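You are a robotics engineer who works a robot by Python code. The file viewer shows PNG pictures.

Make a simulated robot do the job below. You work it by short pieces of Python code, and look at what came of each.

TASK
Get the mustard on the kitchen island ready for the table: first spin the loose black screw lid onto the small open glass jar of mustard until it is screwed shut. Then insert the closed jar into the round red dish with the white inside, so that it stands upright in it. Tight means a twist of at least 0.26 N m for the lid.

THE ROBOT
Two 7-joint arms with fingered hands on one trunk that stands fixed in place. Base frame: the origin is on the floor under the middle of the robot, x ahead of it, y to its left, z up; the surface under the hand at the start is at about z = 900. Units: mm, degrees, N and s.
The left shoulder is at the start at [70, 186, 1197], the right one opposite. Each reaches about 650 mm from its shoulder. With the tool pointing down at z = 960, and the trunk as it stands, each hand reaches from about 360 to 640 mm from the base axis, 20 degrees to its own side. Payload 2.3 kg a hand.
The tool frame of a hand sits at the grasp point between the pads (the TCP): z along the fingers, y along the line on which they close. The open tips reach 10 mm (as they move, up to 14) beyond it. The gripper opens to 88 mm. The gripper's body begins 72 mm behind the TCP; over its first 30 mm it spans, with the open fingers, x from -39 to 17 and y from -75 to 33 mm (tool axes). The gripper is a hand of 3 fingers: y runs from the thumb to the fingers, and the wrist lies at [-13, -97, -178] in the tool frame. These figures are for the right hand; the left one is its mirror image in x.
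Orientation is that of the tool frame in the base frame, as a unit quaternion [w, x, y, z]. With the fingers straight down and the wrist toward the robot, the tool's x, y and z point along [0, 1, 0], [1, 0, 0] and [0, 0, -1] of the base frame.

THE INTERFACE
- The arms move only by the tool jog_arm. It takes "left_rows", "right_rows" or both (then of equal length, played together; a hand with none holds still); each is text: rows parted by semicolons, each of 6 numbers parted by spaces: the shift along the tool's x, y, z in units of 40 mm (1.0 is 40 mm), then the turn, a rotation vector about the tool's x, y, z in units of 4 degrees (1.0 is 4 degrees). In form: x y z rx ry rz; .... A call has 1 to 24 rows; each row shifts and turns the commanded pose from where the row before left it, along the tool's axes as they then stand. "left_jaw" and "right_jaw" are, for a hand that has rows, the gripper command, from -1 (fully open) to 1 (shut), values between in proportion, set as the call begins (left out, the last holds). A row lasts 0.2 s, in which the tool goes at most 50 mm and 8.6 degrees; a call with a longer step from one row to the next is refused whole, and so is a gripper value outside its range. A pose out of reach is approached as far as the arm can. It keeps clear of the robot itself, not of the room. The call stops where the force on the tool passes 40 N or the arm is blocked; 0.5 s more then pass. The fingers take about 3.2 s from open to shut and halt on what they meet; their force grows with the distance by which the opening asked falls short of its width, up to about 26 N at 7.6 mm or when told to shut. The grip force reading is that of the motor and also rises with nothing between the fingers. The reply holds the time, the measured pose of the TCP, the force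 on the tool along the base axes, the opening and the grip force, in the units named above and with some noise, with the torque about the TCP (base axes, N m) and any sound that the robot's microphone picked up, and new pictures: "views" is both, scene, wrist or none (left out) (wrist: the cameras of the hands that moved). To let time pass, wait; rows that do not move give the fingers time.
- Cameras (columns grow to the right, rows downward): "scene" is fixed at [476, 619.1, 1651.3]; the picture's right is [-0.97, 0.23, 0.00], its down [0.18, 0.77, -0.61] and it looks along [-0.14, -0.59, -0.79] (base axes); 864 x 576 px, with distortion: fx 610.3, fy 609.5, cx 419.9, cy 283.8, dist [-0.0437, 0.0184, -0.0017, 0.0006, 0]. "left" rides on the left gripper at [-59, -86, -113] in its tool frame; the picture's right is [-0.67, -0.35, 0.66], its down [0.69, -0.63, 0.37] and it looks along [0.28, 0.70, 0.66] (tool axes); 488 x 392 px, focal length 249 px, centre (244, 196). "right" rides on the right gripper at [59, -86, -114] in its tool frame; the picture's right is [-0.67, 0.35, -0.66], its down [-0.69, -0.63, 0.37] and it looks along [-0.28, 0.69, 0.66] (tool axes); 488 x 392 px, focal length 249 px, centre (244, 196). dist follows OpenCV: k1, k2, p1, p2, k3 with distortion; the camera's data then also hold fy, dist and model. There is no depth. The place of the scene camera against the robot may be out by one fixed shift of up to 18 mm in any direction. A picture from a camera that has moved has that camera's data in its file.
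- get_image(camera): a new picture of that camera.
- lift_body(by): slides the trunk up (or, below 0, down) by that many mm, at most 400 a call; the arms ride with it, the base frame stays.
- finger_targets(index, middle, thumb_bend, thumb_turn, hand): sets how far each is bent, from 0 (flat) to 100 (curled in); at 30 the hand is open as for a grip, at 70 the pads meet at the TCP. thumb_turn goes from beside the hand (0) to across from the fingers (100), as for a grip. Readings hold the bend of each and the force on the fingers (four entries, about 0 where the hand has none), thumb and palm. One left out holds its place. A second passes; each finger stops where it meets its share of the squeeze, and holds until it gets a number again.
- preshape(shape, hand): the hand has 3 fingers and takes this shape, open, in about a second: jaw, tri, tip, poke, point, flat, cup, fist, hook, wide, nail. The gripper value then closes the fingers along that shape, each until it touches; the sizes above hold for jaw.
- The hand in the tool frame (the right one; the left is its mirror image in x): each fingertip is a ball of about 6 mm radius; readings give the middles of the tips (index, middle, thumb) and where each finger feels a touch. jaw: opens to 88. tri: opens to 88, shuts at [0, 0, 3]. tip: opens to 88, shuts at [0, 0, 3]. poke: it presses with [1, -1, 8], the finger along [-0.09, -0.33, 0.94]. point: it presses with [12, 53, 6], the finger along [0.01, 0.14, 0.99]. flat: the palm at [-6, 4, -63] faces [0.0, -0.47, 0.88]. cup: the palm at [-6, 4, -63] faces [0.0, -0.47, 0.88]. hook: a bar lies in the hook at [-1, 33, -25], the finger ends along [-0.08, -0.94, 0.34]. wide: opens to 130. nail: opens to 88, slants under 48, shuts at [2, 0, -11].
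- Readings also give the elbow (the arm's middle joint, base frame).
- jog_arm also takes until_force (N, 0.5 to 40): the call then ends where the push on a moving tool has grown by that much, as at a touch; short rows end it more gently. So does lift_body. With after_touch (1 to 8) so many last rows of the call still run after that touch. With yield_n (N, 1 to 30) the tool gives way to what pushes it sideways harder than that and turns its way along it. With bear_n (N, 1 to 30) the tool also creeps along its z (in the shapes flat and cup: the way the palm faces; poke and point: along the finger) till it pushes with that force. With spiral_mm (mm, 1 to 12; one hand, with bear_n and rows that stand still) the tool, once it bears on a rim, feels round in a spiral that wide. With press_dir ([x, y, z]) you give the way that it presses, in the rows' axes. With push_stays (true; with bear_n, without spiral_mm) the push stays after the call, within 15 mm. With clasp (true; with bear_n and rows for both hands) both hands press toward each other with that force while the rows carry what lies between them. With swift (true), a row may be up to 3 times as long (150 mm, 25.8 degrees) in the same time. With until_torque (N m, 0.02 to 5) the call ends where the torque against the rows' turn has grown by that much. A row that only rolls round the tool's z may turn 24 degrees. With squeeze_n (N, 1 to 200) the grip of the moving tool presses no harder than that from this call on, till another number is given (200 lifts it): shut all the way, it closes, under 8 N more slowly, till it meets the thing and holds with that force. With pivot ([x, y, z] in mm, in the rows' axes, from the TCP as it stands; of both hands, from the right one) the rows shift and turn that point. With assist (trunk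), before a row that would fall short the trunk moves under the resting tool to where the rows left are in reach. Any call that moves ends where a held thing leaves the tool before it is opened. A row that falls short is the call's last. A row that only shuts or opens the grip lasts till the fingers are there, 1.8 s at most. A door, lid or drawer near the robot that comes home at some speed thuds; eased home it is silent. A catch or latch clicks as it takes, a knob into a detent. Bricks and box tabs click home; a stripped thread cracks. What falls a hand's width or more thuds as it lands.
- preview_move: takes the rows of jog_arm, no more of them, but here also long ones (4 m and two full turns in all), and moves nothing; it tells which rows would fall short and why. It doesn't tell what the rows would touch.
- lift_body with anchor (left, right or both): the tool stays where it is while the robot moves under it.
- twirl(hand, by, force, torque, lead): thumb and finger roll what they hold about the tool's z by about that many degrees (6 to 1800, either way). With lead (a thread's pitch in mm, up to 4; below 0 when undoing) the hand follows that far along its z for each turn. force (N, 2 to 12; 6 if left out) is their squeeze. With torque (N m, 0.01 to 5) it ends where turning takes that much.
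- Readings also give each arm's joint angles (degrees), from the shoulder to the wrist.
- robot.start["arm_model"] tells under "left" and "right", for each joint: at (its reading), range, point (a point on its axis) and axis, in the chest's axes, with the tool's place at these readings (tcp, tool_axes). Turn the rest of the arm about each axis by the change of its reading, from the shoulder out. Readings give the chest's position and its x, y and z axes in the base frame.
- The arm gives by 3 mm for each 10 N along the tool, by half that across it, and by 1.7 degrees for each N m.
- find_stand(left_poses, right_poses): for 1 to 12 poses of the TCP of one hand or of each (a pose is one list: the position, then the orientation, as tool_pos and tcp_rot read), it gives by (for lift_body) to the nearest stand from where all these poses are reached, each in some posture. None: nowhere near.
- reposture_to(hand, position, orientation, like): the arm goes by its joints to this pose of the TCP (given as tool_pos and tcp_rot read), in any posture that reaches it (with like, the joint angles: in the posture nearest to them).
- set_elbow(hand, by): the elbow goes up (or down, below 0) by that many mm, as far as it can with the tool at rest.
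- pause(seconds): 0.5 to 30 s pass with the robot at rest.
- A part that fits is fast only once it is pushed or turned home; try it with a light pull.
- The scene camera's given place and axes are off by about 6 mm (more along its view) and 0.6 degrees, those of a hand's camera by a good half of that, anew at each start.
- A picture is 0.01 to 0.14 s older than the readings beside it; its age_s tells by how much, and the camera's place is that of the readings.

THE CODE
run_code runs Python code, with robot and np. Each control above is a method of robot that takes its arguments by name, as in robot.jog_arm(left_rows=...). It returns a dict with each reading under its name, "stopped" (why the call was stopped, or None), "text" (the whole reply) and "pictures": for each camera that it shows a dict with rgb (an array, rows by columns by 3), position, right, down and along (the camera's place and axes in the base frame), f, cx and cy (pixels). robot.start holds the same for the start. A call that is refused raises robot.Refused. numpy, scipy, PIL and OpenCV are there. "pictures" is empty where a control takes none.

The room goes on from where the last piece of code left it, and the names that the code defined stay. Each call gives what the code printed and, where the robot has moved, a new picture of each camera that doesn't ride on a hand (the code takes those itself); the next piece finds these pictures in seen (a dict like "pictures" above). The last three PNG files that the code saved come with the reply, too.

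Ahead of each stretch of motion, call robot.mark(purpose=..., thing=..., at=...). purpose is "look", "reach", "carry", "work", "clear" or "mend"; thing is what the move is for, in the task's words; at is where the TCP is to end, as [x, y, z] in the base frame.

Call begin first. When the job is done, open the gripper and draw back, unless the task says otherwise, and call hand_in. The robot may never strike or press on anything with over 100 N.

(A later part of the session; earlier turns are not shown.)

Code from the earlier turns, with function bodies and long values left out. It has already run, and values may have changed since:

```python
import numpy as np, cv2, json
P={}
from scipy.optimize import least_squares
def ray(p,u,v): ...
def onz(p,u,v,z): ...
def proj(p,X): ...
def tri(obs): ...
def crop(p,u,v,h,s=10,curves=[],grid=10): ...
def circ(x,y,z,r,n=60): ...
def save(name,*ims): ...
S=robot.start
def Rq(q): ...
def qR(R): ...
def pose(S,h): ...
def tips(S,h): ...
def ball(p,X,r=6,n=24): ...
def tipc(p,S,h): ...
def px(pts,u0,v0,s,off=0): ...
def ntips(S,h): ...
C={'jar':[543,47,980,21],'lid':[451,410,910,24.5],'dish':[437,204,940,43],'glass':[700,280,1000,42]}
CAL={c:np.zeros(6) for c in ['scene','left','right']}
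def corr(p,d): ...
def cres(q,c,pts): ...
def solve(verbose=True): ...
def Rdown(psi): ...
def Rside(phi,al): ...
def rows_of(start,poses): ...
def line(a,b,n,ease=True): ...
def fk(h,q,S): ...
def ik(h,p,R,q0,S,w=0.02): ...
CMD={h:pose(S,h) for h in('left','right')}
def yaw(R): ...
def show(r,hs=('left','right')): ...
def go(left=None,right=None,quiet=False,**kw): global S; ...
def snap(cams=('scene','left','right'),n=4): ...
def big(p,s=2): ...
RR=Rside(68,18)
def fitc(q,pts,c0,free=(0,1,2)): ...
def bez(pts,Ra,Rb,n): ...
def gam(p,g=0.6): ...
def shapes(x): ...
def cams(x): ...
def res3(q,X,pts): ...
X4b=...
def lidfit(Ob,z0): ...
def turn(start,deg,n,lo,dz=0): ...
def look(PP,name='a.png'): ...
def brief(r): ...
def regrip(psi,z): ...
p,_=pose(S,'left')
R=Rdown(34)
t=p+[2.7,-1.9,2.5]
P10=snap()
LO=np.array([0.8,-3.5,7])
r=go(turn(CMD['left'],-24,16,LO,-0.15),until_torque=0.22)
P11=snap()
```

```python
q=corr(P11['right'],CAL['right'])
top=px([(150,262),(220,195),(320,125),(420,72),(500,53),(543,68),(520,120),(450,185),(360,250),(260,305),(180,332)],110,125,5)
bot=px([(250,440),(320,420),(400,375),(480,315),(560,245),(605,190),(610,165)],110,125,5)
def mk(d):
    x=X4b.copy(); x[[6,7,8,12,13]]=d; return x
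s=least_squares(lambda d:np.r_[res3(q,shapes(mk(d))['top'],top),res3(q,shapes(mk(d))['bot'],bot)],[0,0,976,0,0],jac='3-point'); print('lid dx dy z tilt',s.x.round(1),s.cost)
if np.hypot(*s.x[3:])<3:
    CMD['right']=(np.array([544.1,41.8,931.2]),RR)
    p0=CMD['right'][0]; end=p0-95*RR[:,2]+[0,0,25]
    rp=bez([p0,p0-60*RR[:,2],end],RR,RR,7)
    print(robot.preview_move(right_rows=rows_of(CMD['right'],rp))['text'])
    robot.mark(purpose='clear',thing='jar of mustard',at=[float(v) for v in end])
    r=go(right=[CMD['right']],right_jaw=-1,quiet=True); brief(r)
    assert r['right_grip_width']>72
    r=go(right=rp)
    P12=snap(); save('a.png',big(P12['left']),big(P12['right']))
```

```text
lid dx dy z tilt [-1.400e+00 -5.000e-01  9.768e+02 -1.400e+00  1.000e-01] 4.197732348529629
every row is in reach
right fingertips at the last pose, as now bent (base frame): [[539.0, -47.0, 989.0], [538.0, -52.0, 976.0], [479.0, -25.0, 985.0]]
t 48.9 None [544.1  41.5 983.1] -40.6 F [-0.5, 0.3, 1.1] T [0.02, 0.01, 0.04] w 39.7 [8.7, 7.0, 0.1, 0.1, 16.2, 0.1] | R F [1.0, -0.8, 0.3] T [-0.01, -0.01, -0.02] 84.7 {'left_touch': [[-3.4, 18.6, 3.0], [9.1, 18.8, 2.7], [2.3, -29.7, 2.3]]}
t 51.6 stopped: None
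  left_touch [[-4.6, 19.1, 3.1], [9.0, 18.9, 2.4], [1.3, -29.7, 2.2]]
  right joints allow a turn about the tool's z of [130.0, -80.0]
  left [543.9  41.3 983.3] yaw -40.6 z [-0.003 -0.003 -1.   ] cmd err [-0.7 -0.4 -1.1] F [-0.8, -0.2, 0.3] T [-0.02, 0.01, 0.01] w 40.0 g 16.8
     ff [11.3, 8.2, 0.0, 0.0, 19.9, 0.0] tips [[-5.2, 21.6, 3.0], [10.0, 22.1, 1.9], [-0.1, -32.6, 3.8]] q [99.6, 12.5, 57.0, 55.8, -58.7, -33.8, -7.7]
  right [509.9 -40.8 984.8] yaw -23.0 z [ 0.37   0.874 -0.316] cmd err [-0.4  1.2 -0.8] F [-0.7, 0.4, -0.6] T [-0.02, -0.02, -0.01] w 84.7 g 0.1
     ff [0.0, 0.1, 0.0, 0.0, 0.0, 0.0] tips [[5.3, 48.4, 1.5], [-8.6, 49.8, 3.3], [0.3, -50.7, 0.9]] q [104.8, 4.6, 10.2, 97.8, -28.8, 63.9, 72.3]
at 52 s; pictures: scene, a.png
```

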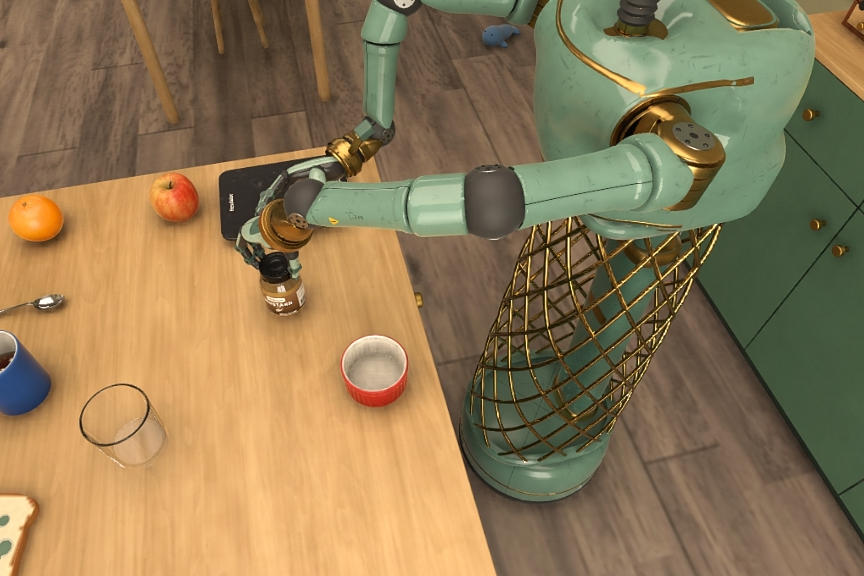

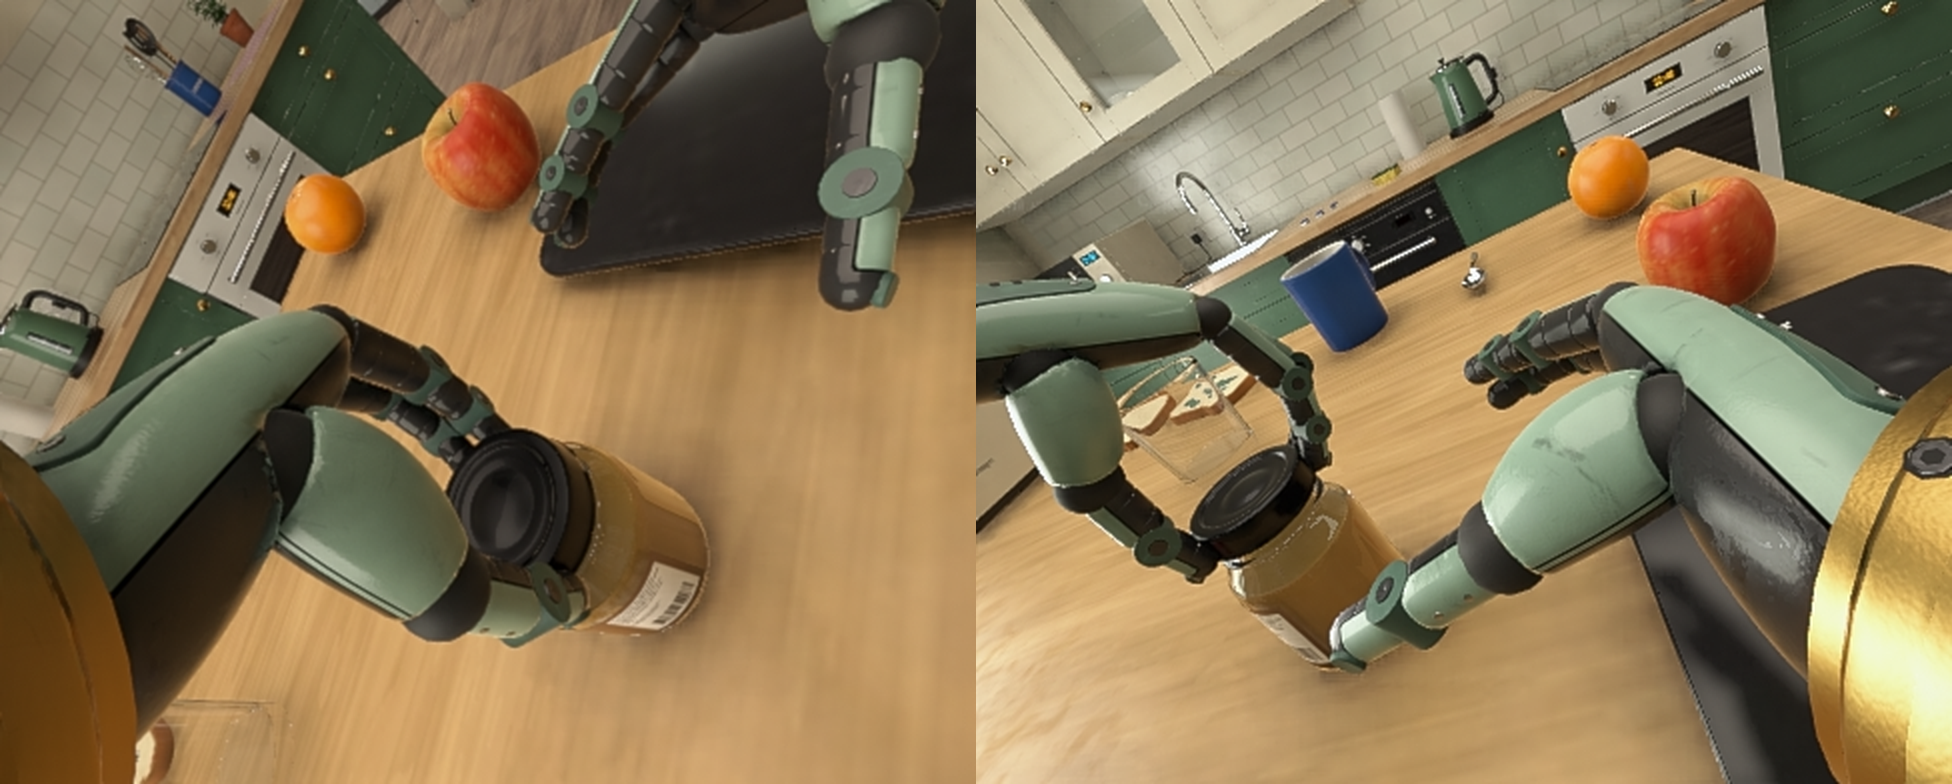

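```python
D=np.array(C['dish'][:2]); LO=np.array([1.2,-5.2,0])
Ra=Rdown(-40.6); CMD['left']=(np.array([544.0,41.4,983.3]),Ra)
Rb=Rdown(-25); p0=CMD['left'][0]; t=np.r_[D,1043]-Rb@LO
lp=bez([p0,p0+[0,0,95],t+[30,-45,30],t],Ra,Rb,16)
print([(round(np.linalg.norm(p[:2]-t[:2])),round(p[2]-83.6)) for p,_ in lp])
pv=robot.preview_move(left_rows=rows_of(CMD['left'],lp+[(t-[0,0,58],Rb)]))['text']; print(pv)
if pv.startswith('every row'):
    robot.mark(purpose='carry',thing='closed jar of mustard',at=[float(t[0]),float(t[1]),988.])
    r=go(lp)
    P13=snap(); S13=S; Q={c:corr(P13[c],CAL[c]) for c in P13}
    p,R=pose(S,'left'); c=p+R@LO
    cv=[(circ(*C['dish']),(0,255,0)),(circ(c[0],c[1],c[2]-80,30),(0,0,255)),(circ(c[0],c[1],c[2]+4,24),(255,0,0))]
    save('a.png',crop(Q['left'],310,270,100,4,cv),crop(Q['scene'],372,345,80,5,cv))
```

```text
[(193, 906), (191, 916), (188, 928), (181, 941), (169, 954), (154, 965), (136, 972), (116, 976), (96, 979), (77, 979), (58, 977), (41, 974), (27, 970), (15, 966), (6, 962), (0, 959)]
every row is in reach
left fingertips at the last pose, as now bent (base frame): [[458.0, 188.0, 981.0], [464.0, 202.0, 982.0], [410.0, 216.0, 982.0]]
t 55.2 stopped: None
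  left_touch [[-3.3, 18.7, 3.0], [9.1, 19.3, 3.0], [2.0, -28.8, 2.8]]
  left joints allow a turn about the tool's z of [0.0, 0.0]
  left [ 439.6  204.5 1043.8] yaw -25.2 z [-0.001 -0.003 -1.   ] cmd err [-0.9  0.4  0.8] F [0.4, 0.0, -3.3] T [-0.01, -0.04, 0.02] w 37.4 g 22.2
     ff [11.3, 10.9, 0.1, 0.0, 21.8, 0.1] tips [[-5.2, 21.6, 3.0], [8.9, 22.8, 2.4], [0.4, -31.5, 2.5]] q [142.0, 49.7, 26.5, 110.2, -80.0, -27.9, 22.5]
  right [509.5 -40.2 985.4] yaw -23.0 z [ 0.371  0.873 -0.317] cmd err [-0.8  1.8 -0.2] F [0.1, -0.2, 0.5] T [-0.01, -0.03, 0.01] w 84.7 g 0.2
     ff [0.0, 0.1, 0.0, 0.1, 0.0, 0.1] tips [[5.3, 48.4, 1.5], [-8.6, 49.8, 3.3], [0.3, -50.7, 0.9]] q [104.8, 4.7, 10.1, 97.7, -28.9, 63.8, 72.4]
at 55 s; pictures: scene, a.png
```

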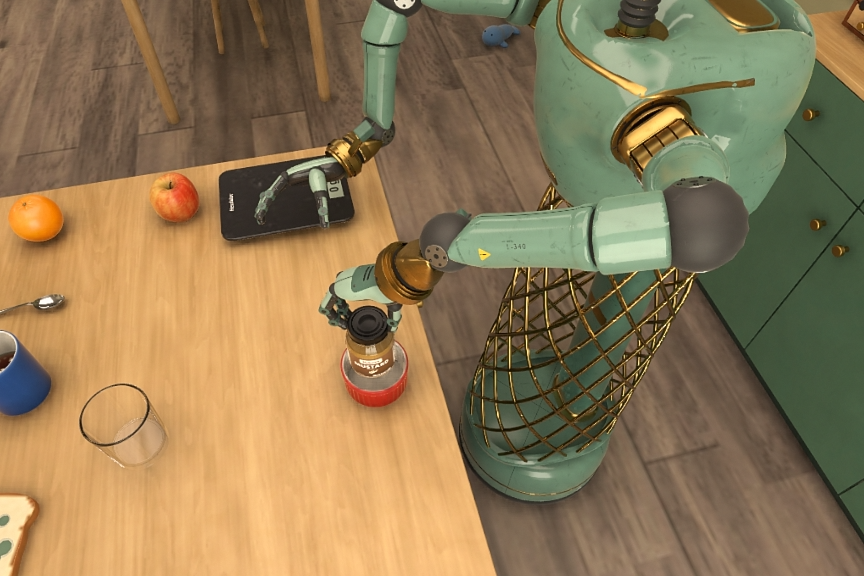

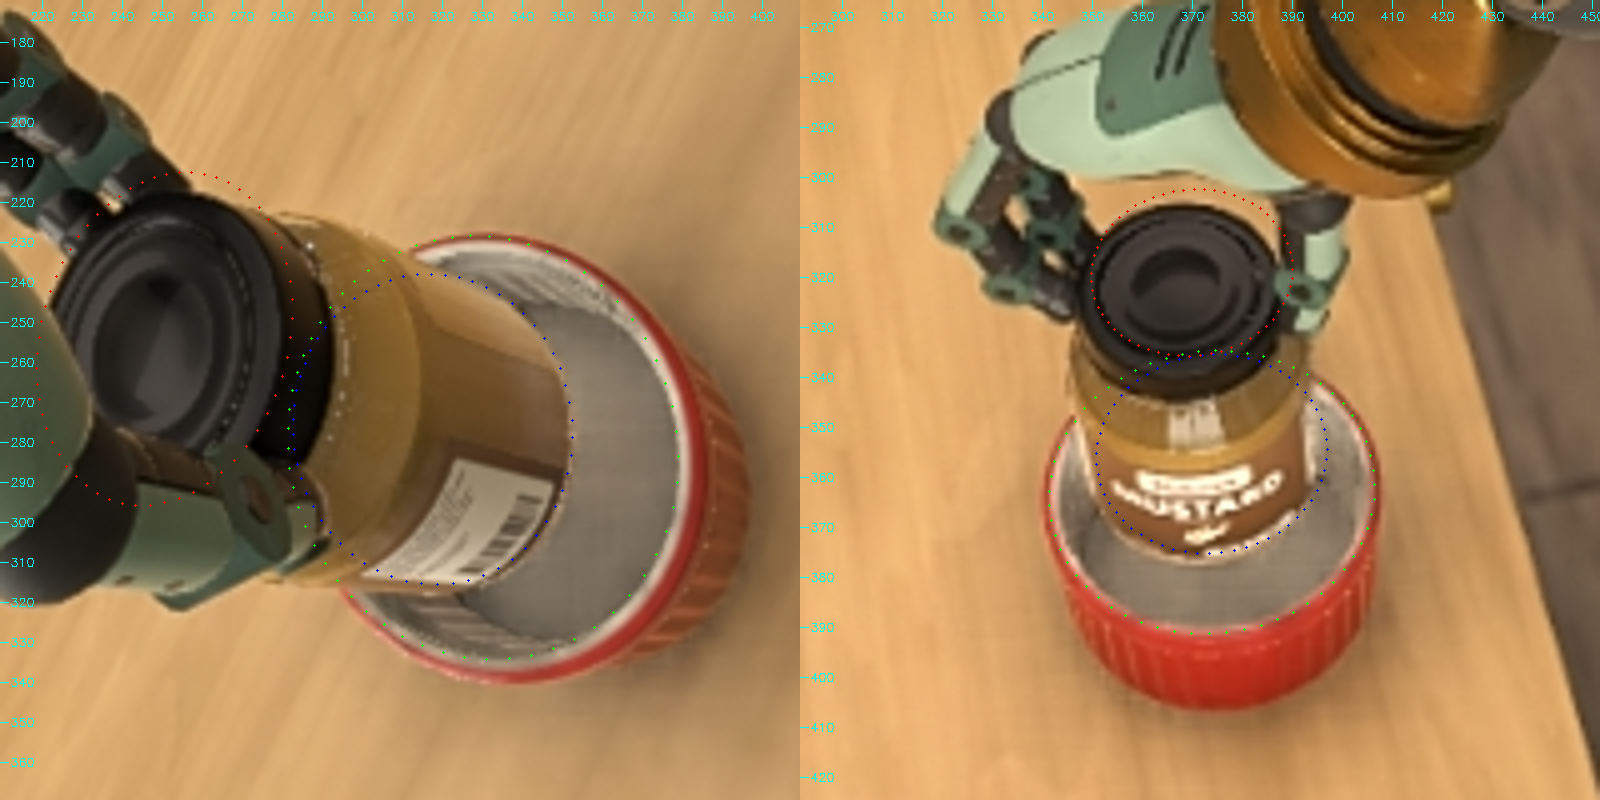

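```python
p0,R=CMD['left']
ds=list(np.arange(5,46,5))+[48]+list(48+1.3*np.arange(1,12))
lp=[(p0+np.array([-0.5,-1,0])*min(1,d/15)-[0,0,d],R) for d in ds]
r=go(lp,until_force=3.5)
P14=snap(); Q={c:corr(P14[c],CAL[c]) for c in P14}
save('a.png',crop(Q['left'],300,270,100,4),crop(Q['scene'],372,345,80,5))
```

```text
t 58.8 stopped: stopped in row 16 (left hand): the force on the tool changed by as much as was asked; the commanded pose now lies on the row's line, as far along as the tool got
  left_touch [[-3.5, 18.9, 2.5], [9.3, 20.0, 3.4], [0.4, -29.2, 2.1]]
  left joints allow a turn about the tool's z of [0.0, 0.0]
  stopped in row 16 (left hand) the force on the tool changed by as much as was asked; the commanded pose now lies on the row's line, as far along as the tool got
  left [439.3 204.6 991.8] yaw -25.2 z [-0.002 -0.001 -1.   ] cmd err [0. 0. 0.] F [0.3, -0.2, -0.2] T [-0.02, 0.01, 0.0] w 37.1 g 21.6
     ff [11.5, 10.3, 0.0, 0.0, 21.7, 0.0] tips [[-5.2, 21.6, 3.0], [8.9, 22.8, 2.4], [0.2, -32.6, 1.4]] q [132.8, 47.1, 23.5, 109.8, -97.7, -18.6, 37.8]
  right [509.4 -40.1 985.3] yaw -23.0 z [ 0.371  0.873 -0.317] cmd err [-0.9  1.9 -0.3] F [0.6, 1.1, 0.0] T [-0.01, 0.02, -0.01] w 84.7 g 0.3
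     ff [0.1, 0.0, 0.0, 0.0, 0.0, 0.0] tips [[5.3, 48.4, 1.5], [-8.6, 49.8, 3.3], [0.3, -50.7, 0.9]] q [104.4, 4.5, 10.2, 97.2, -28.9, 63.7, 72.4]
at 59 s; pictures: scene, a.png
```

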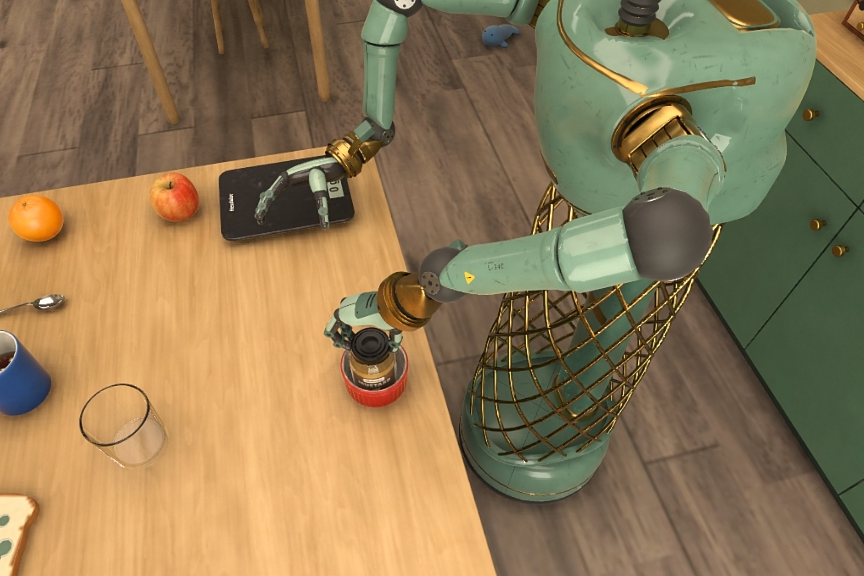

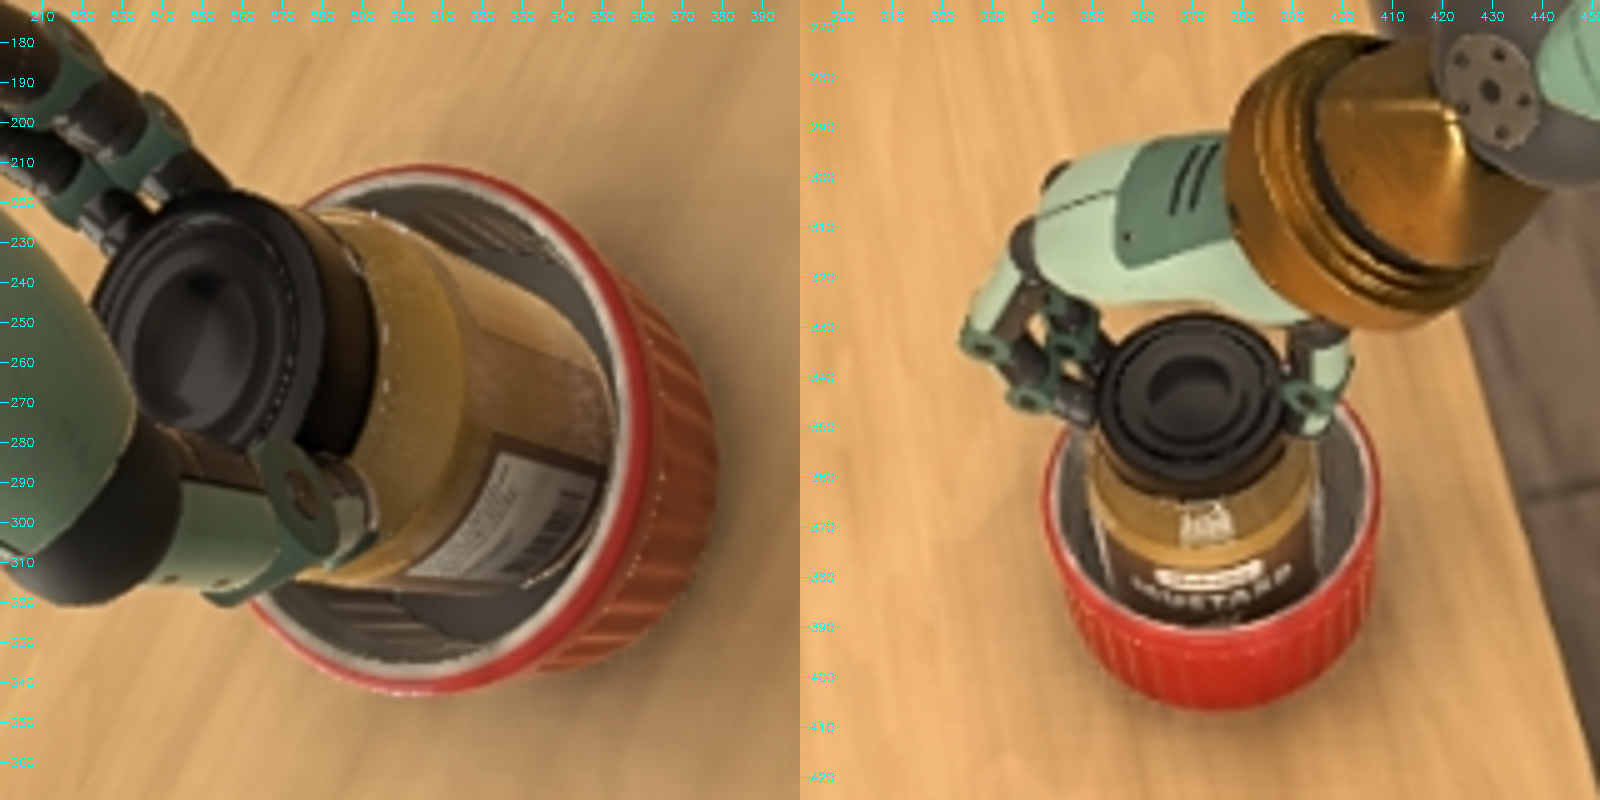

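```python
p0,R=CMD['left']; end=p0+[0,20,120]
lp=bez([p0,p0+[0,0,70],end],R,R,7)
pv=robot.preview_move(left_rows=rows_of(CMD['left'],lp))['text']; print(pv)
if pv.startswith('every row'):
    robot.mark(purpose='clear',thing='closed jar of mustard',at=[float(v) for v in end])
    r=go([CMD['left']],left_jaw=-0.6,quiet=True); brief(r)
    assert r['left_grip_width']>60
    r=go(lp,left_jaw=-1)
    P15=snap(); Q={c:corr(P15[c],CAL[c]) for c in P15}
    cv=[(circ(*C['dish']),(0,255,0)),(circ(D[0],D[1],994,24),(255,0,0))]
    save('a.png',crop(gam(Q['left'],.8),345,280,66,6,cv),crop(gam(Q['scene'],.8),374,365,66,6,cv))
    save('b.png',P['scene']['rgb'][130:,:500],P15['scene']['rgb'][130:,:500])
```

```text
every row is in reach
left fingertips at the last pose, as now bent (base frame): [[457.0, 207.0, 1108.0], [464.0, 219.0, 1108.0], [411.0, 234.0, 1109.0]]
t 60.9 None [439.9 200.8 991.3] -25.2 F [0.3, 0.1, -0.3] T [0.03, 0.01, -0.03] w 69.6 [0.0, 0.0, 0.0, 0.0, 0.0, 0.0] | R F [-0.9, 0.5, -0.3] T [-0.02, -0.04, -0.02] 84.7 {}
t 62.7 stopped: None
  left joints allow a turn about the tool's z of [80.0, -160.0]
  left [ 437.8  221.3 1109.7] yaw -25.2 z [ 0.001 -0.002 -1.   ] cmd err [-1.5 -3.3 -2.1] F [0.3, 0.4, 0.2] T [-0.01, -0.02, 0.0] w 83.2 g 0.0
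     ff [0.1, 0.1, 0.0, 0.1, 0.1, 0.0] tips [[-4.9, 49.2, 1.5], [10.4, 50.1, 3.3], [-0.2, -49.8, 1.6]] q [150.6, 53.3, 31.8, 104.3, -65.2, -43.0, 8.2]
  right [509.4 -40.4 985.4] yaw -23.0 z [ 0.37   0.874 -0.316] cmd err [-0.9  1.6 -0.2] F [0.7, -0.3, 0.1] T [0.01, -0.03, 0.01] w 84.7 g 0.1
     ff [0.0, 0.0, 0.0, 0.1, 0.0, 0.1] tips [[5.3, 48.4, 1.5], [-8.6, 49.8, 3.3], [0.3, -50.7, 0.9]] q [104.4, 4.6, 10.2, 97.2, -29.0, 63.7, 72.5]
at 63 s; pictures: scene, a.png, b.png
```

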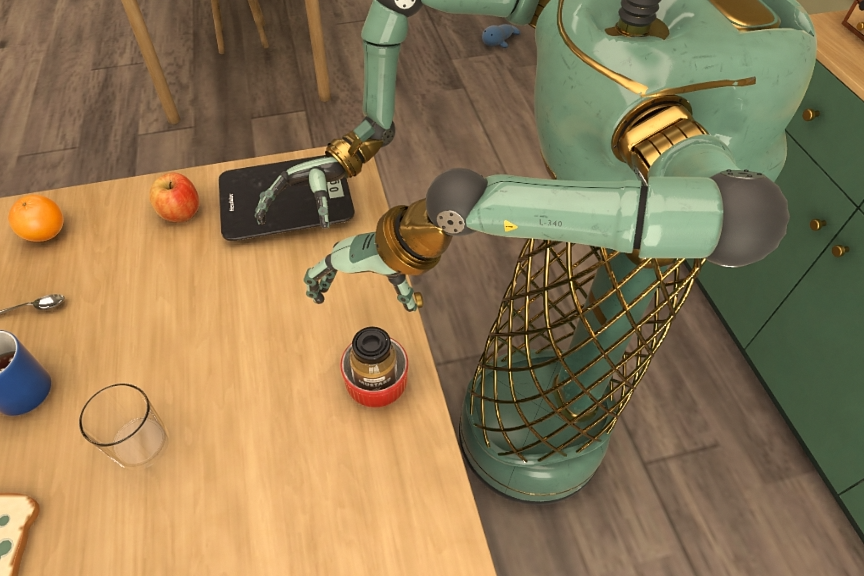

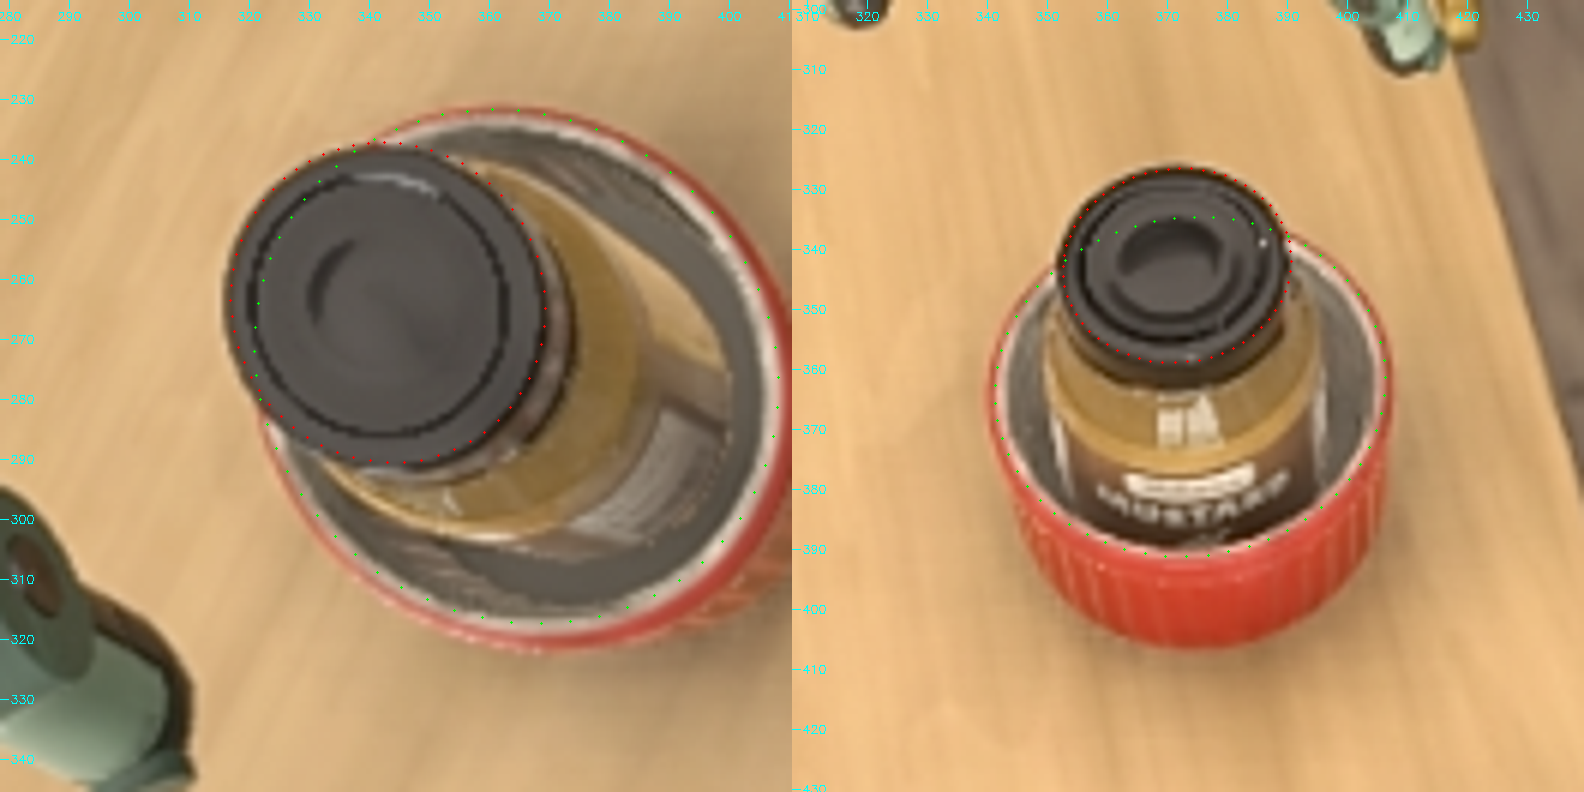

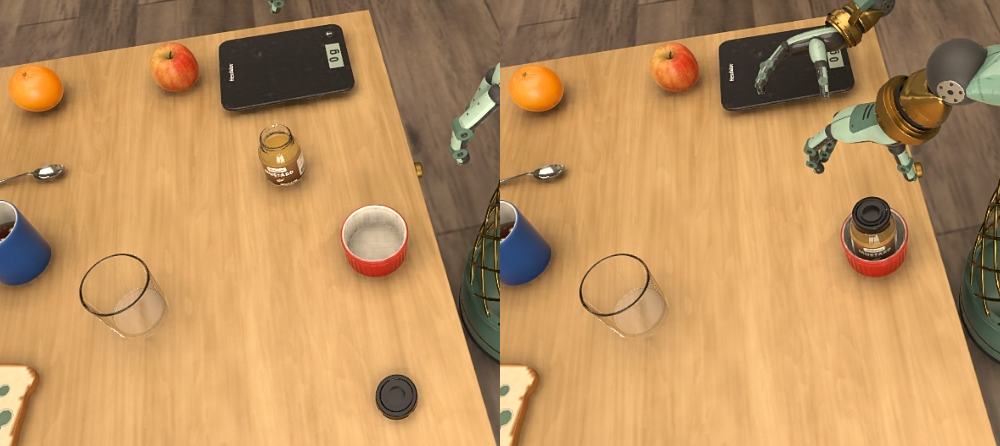

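Request:
hand_in()

```text
Handed in.
```

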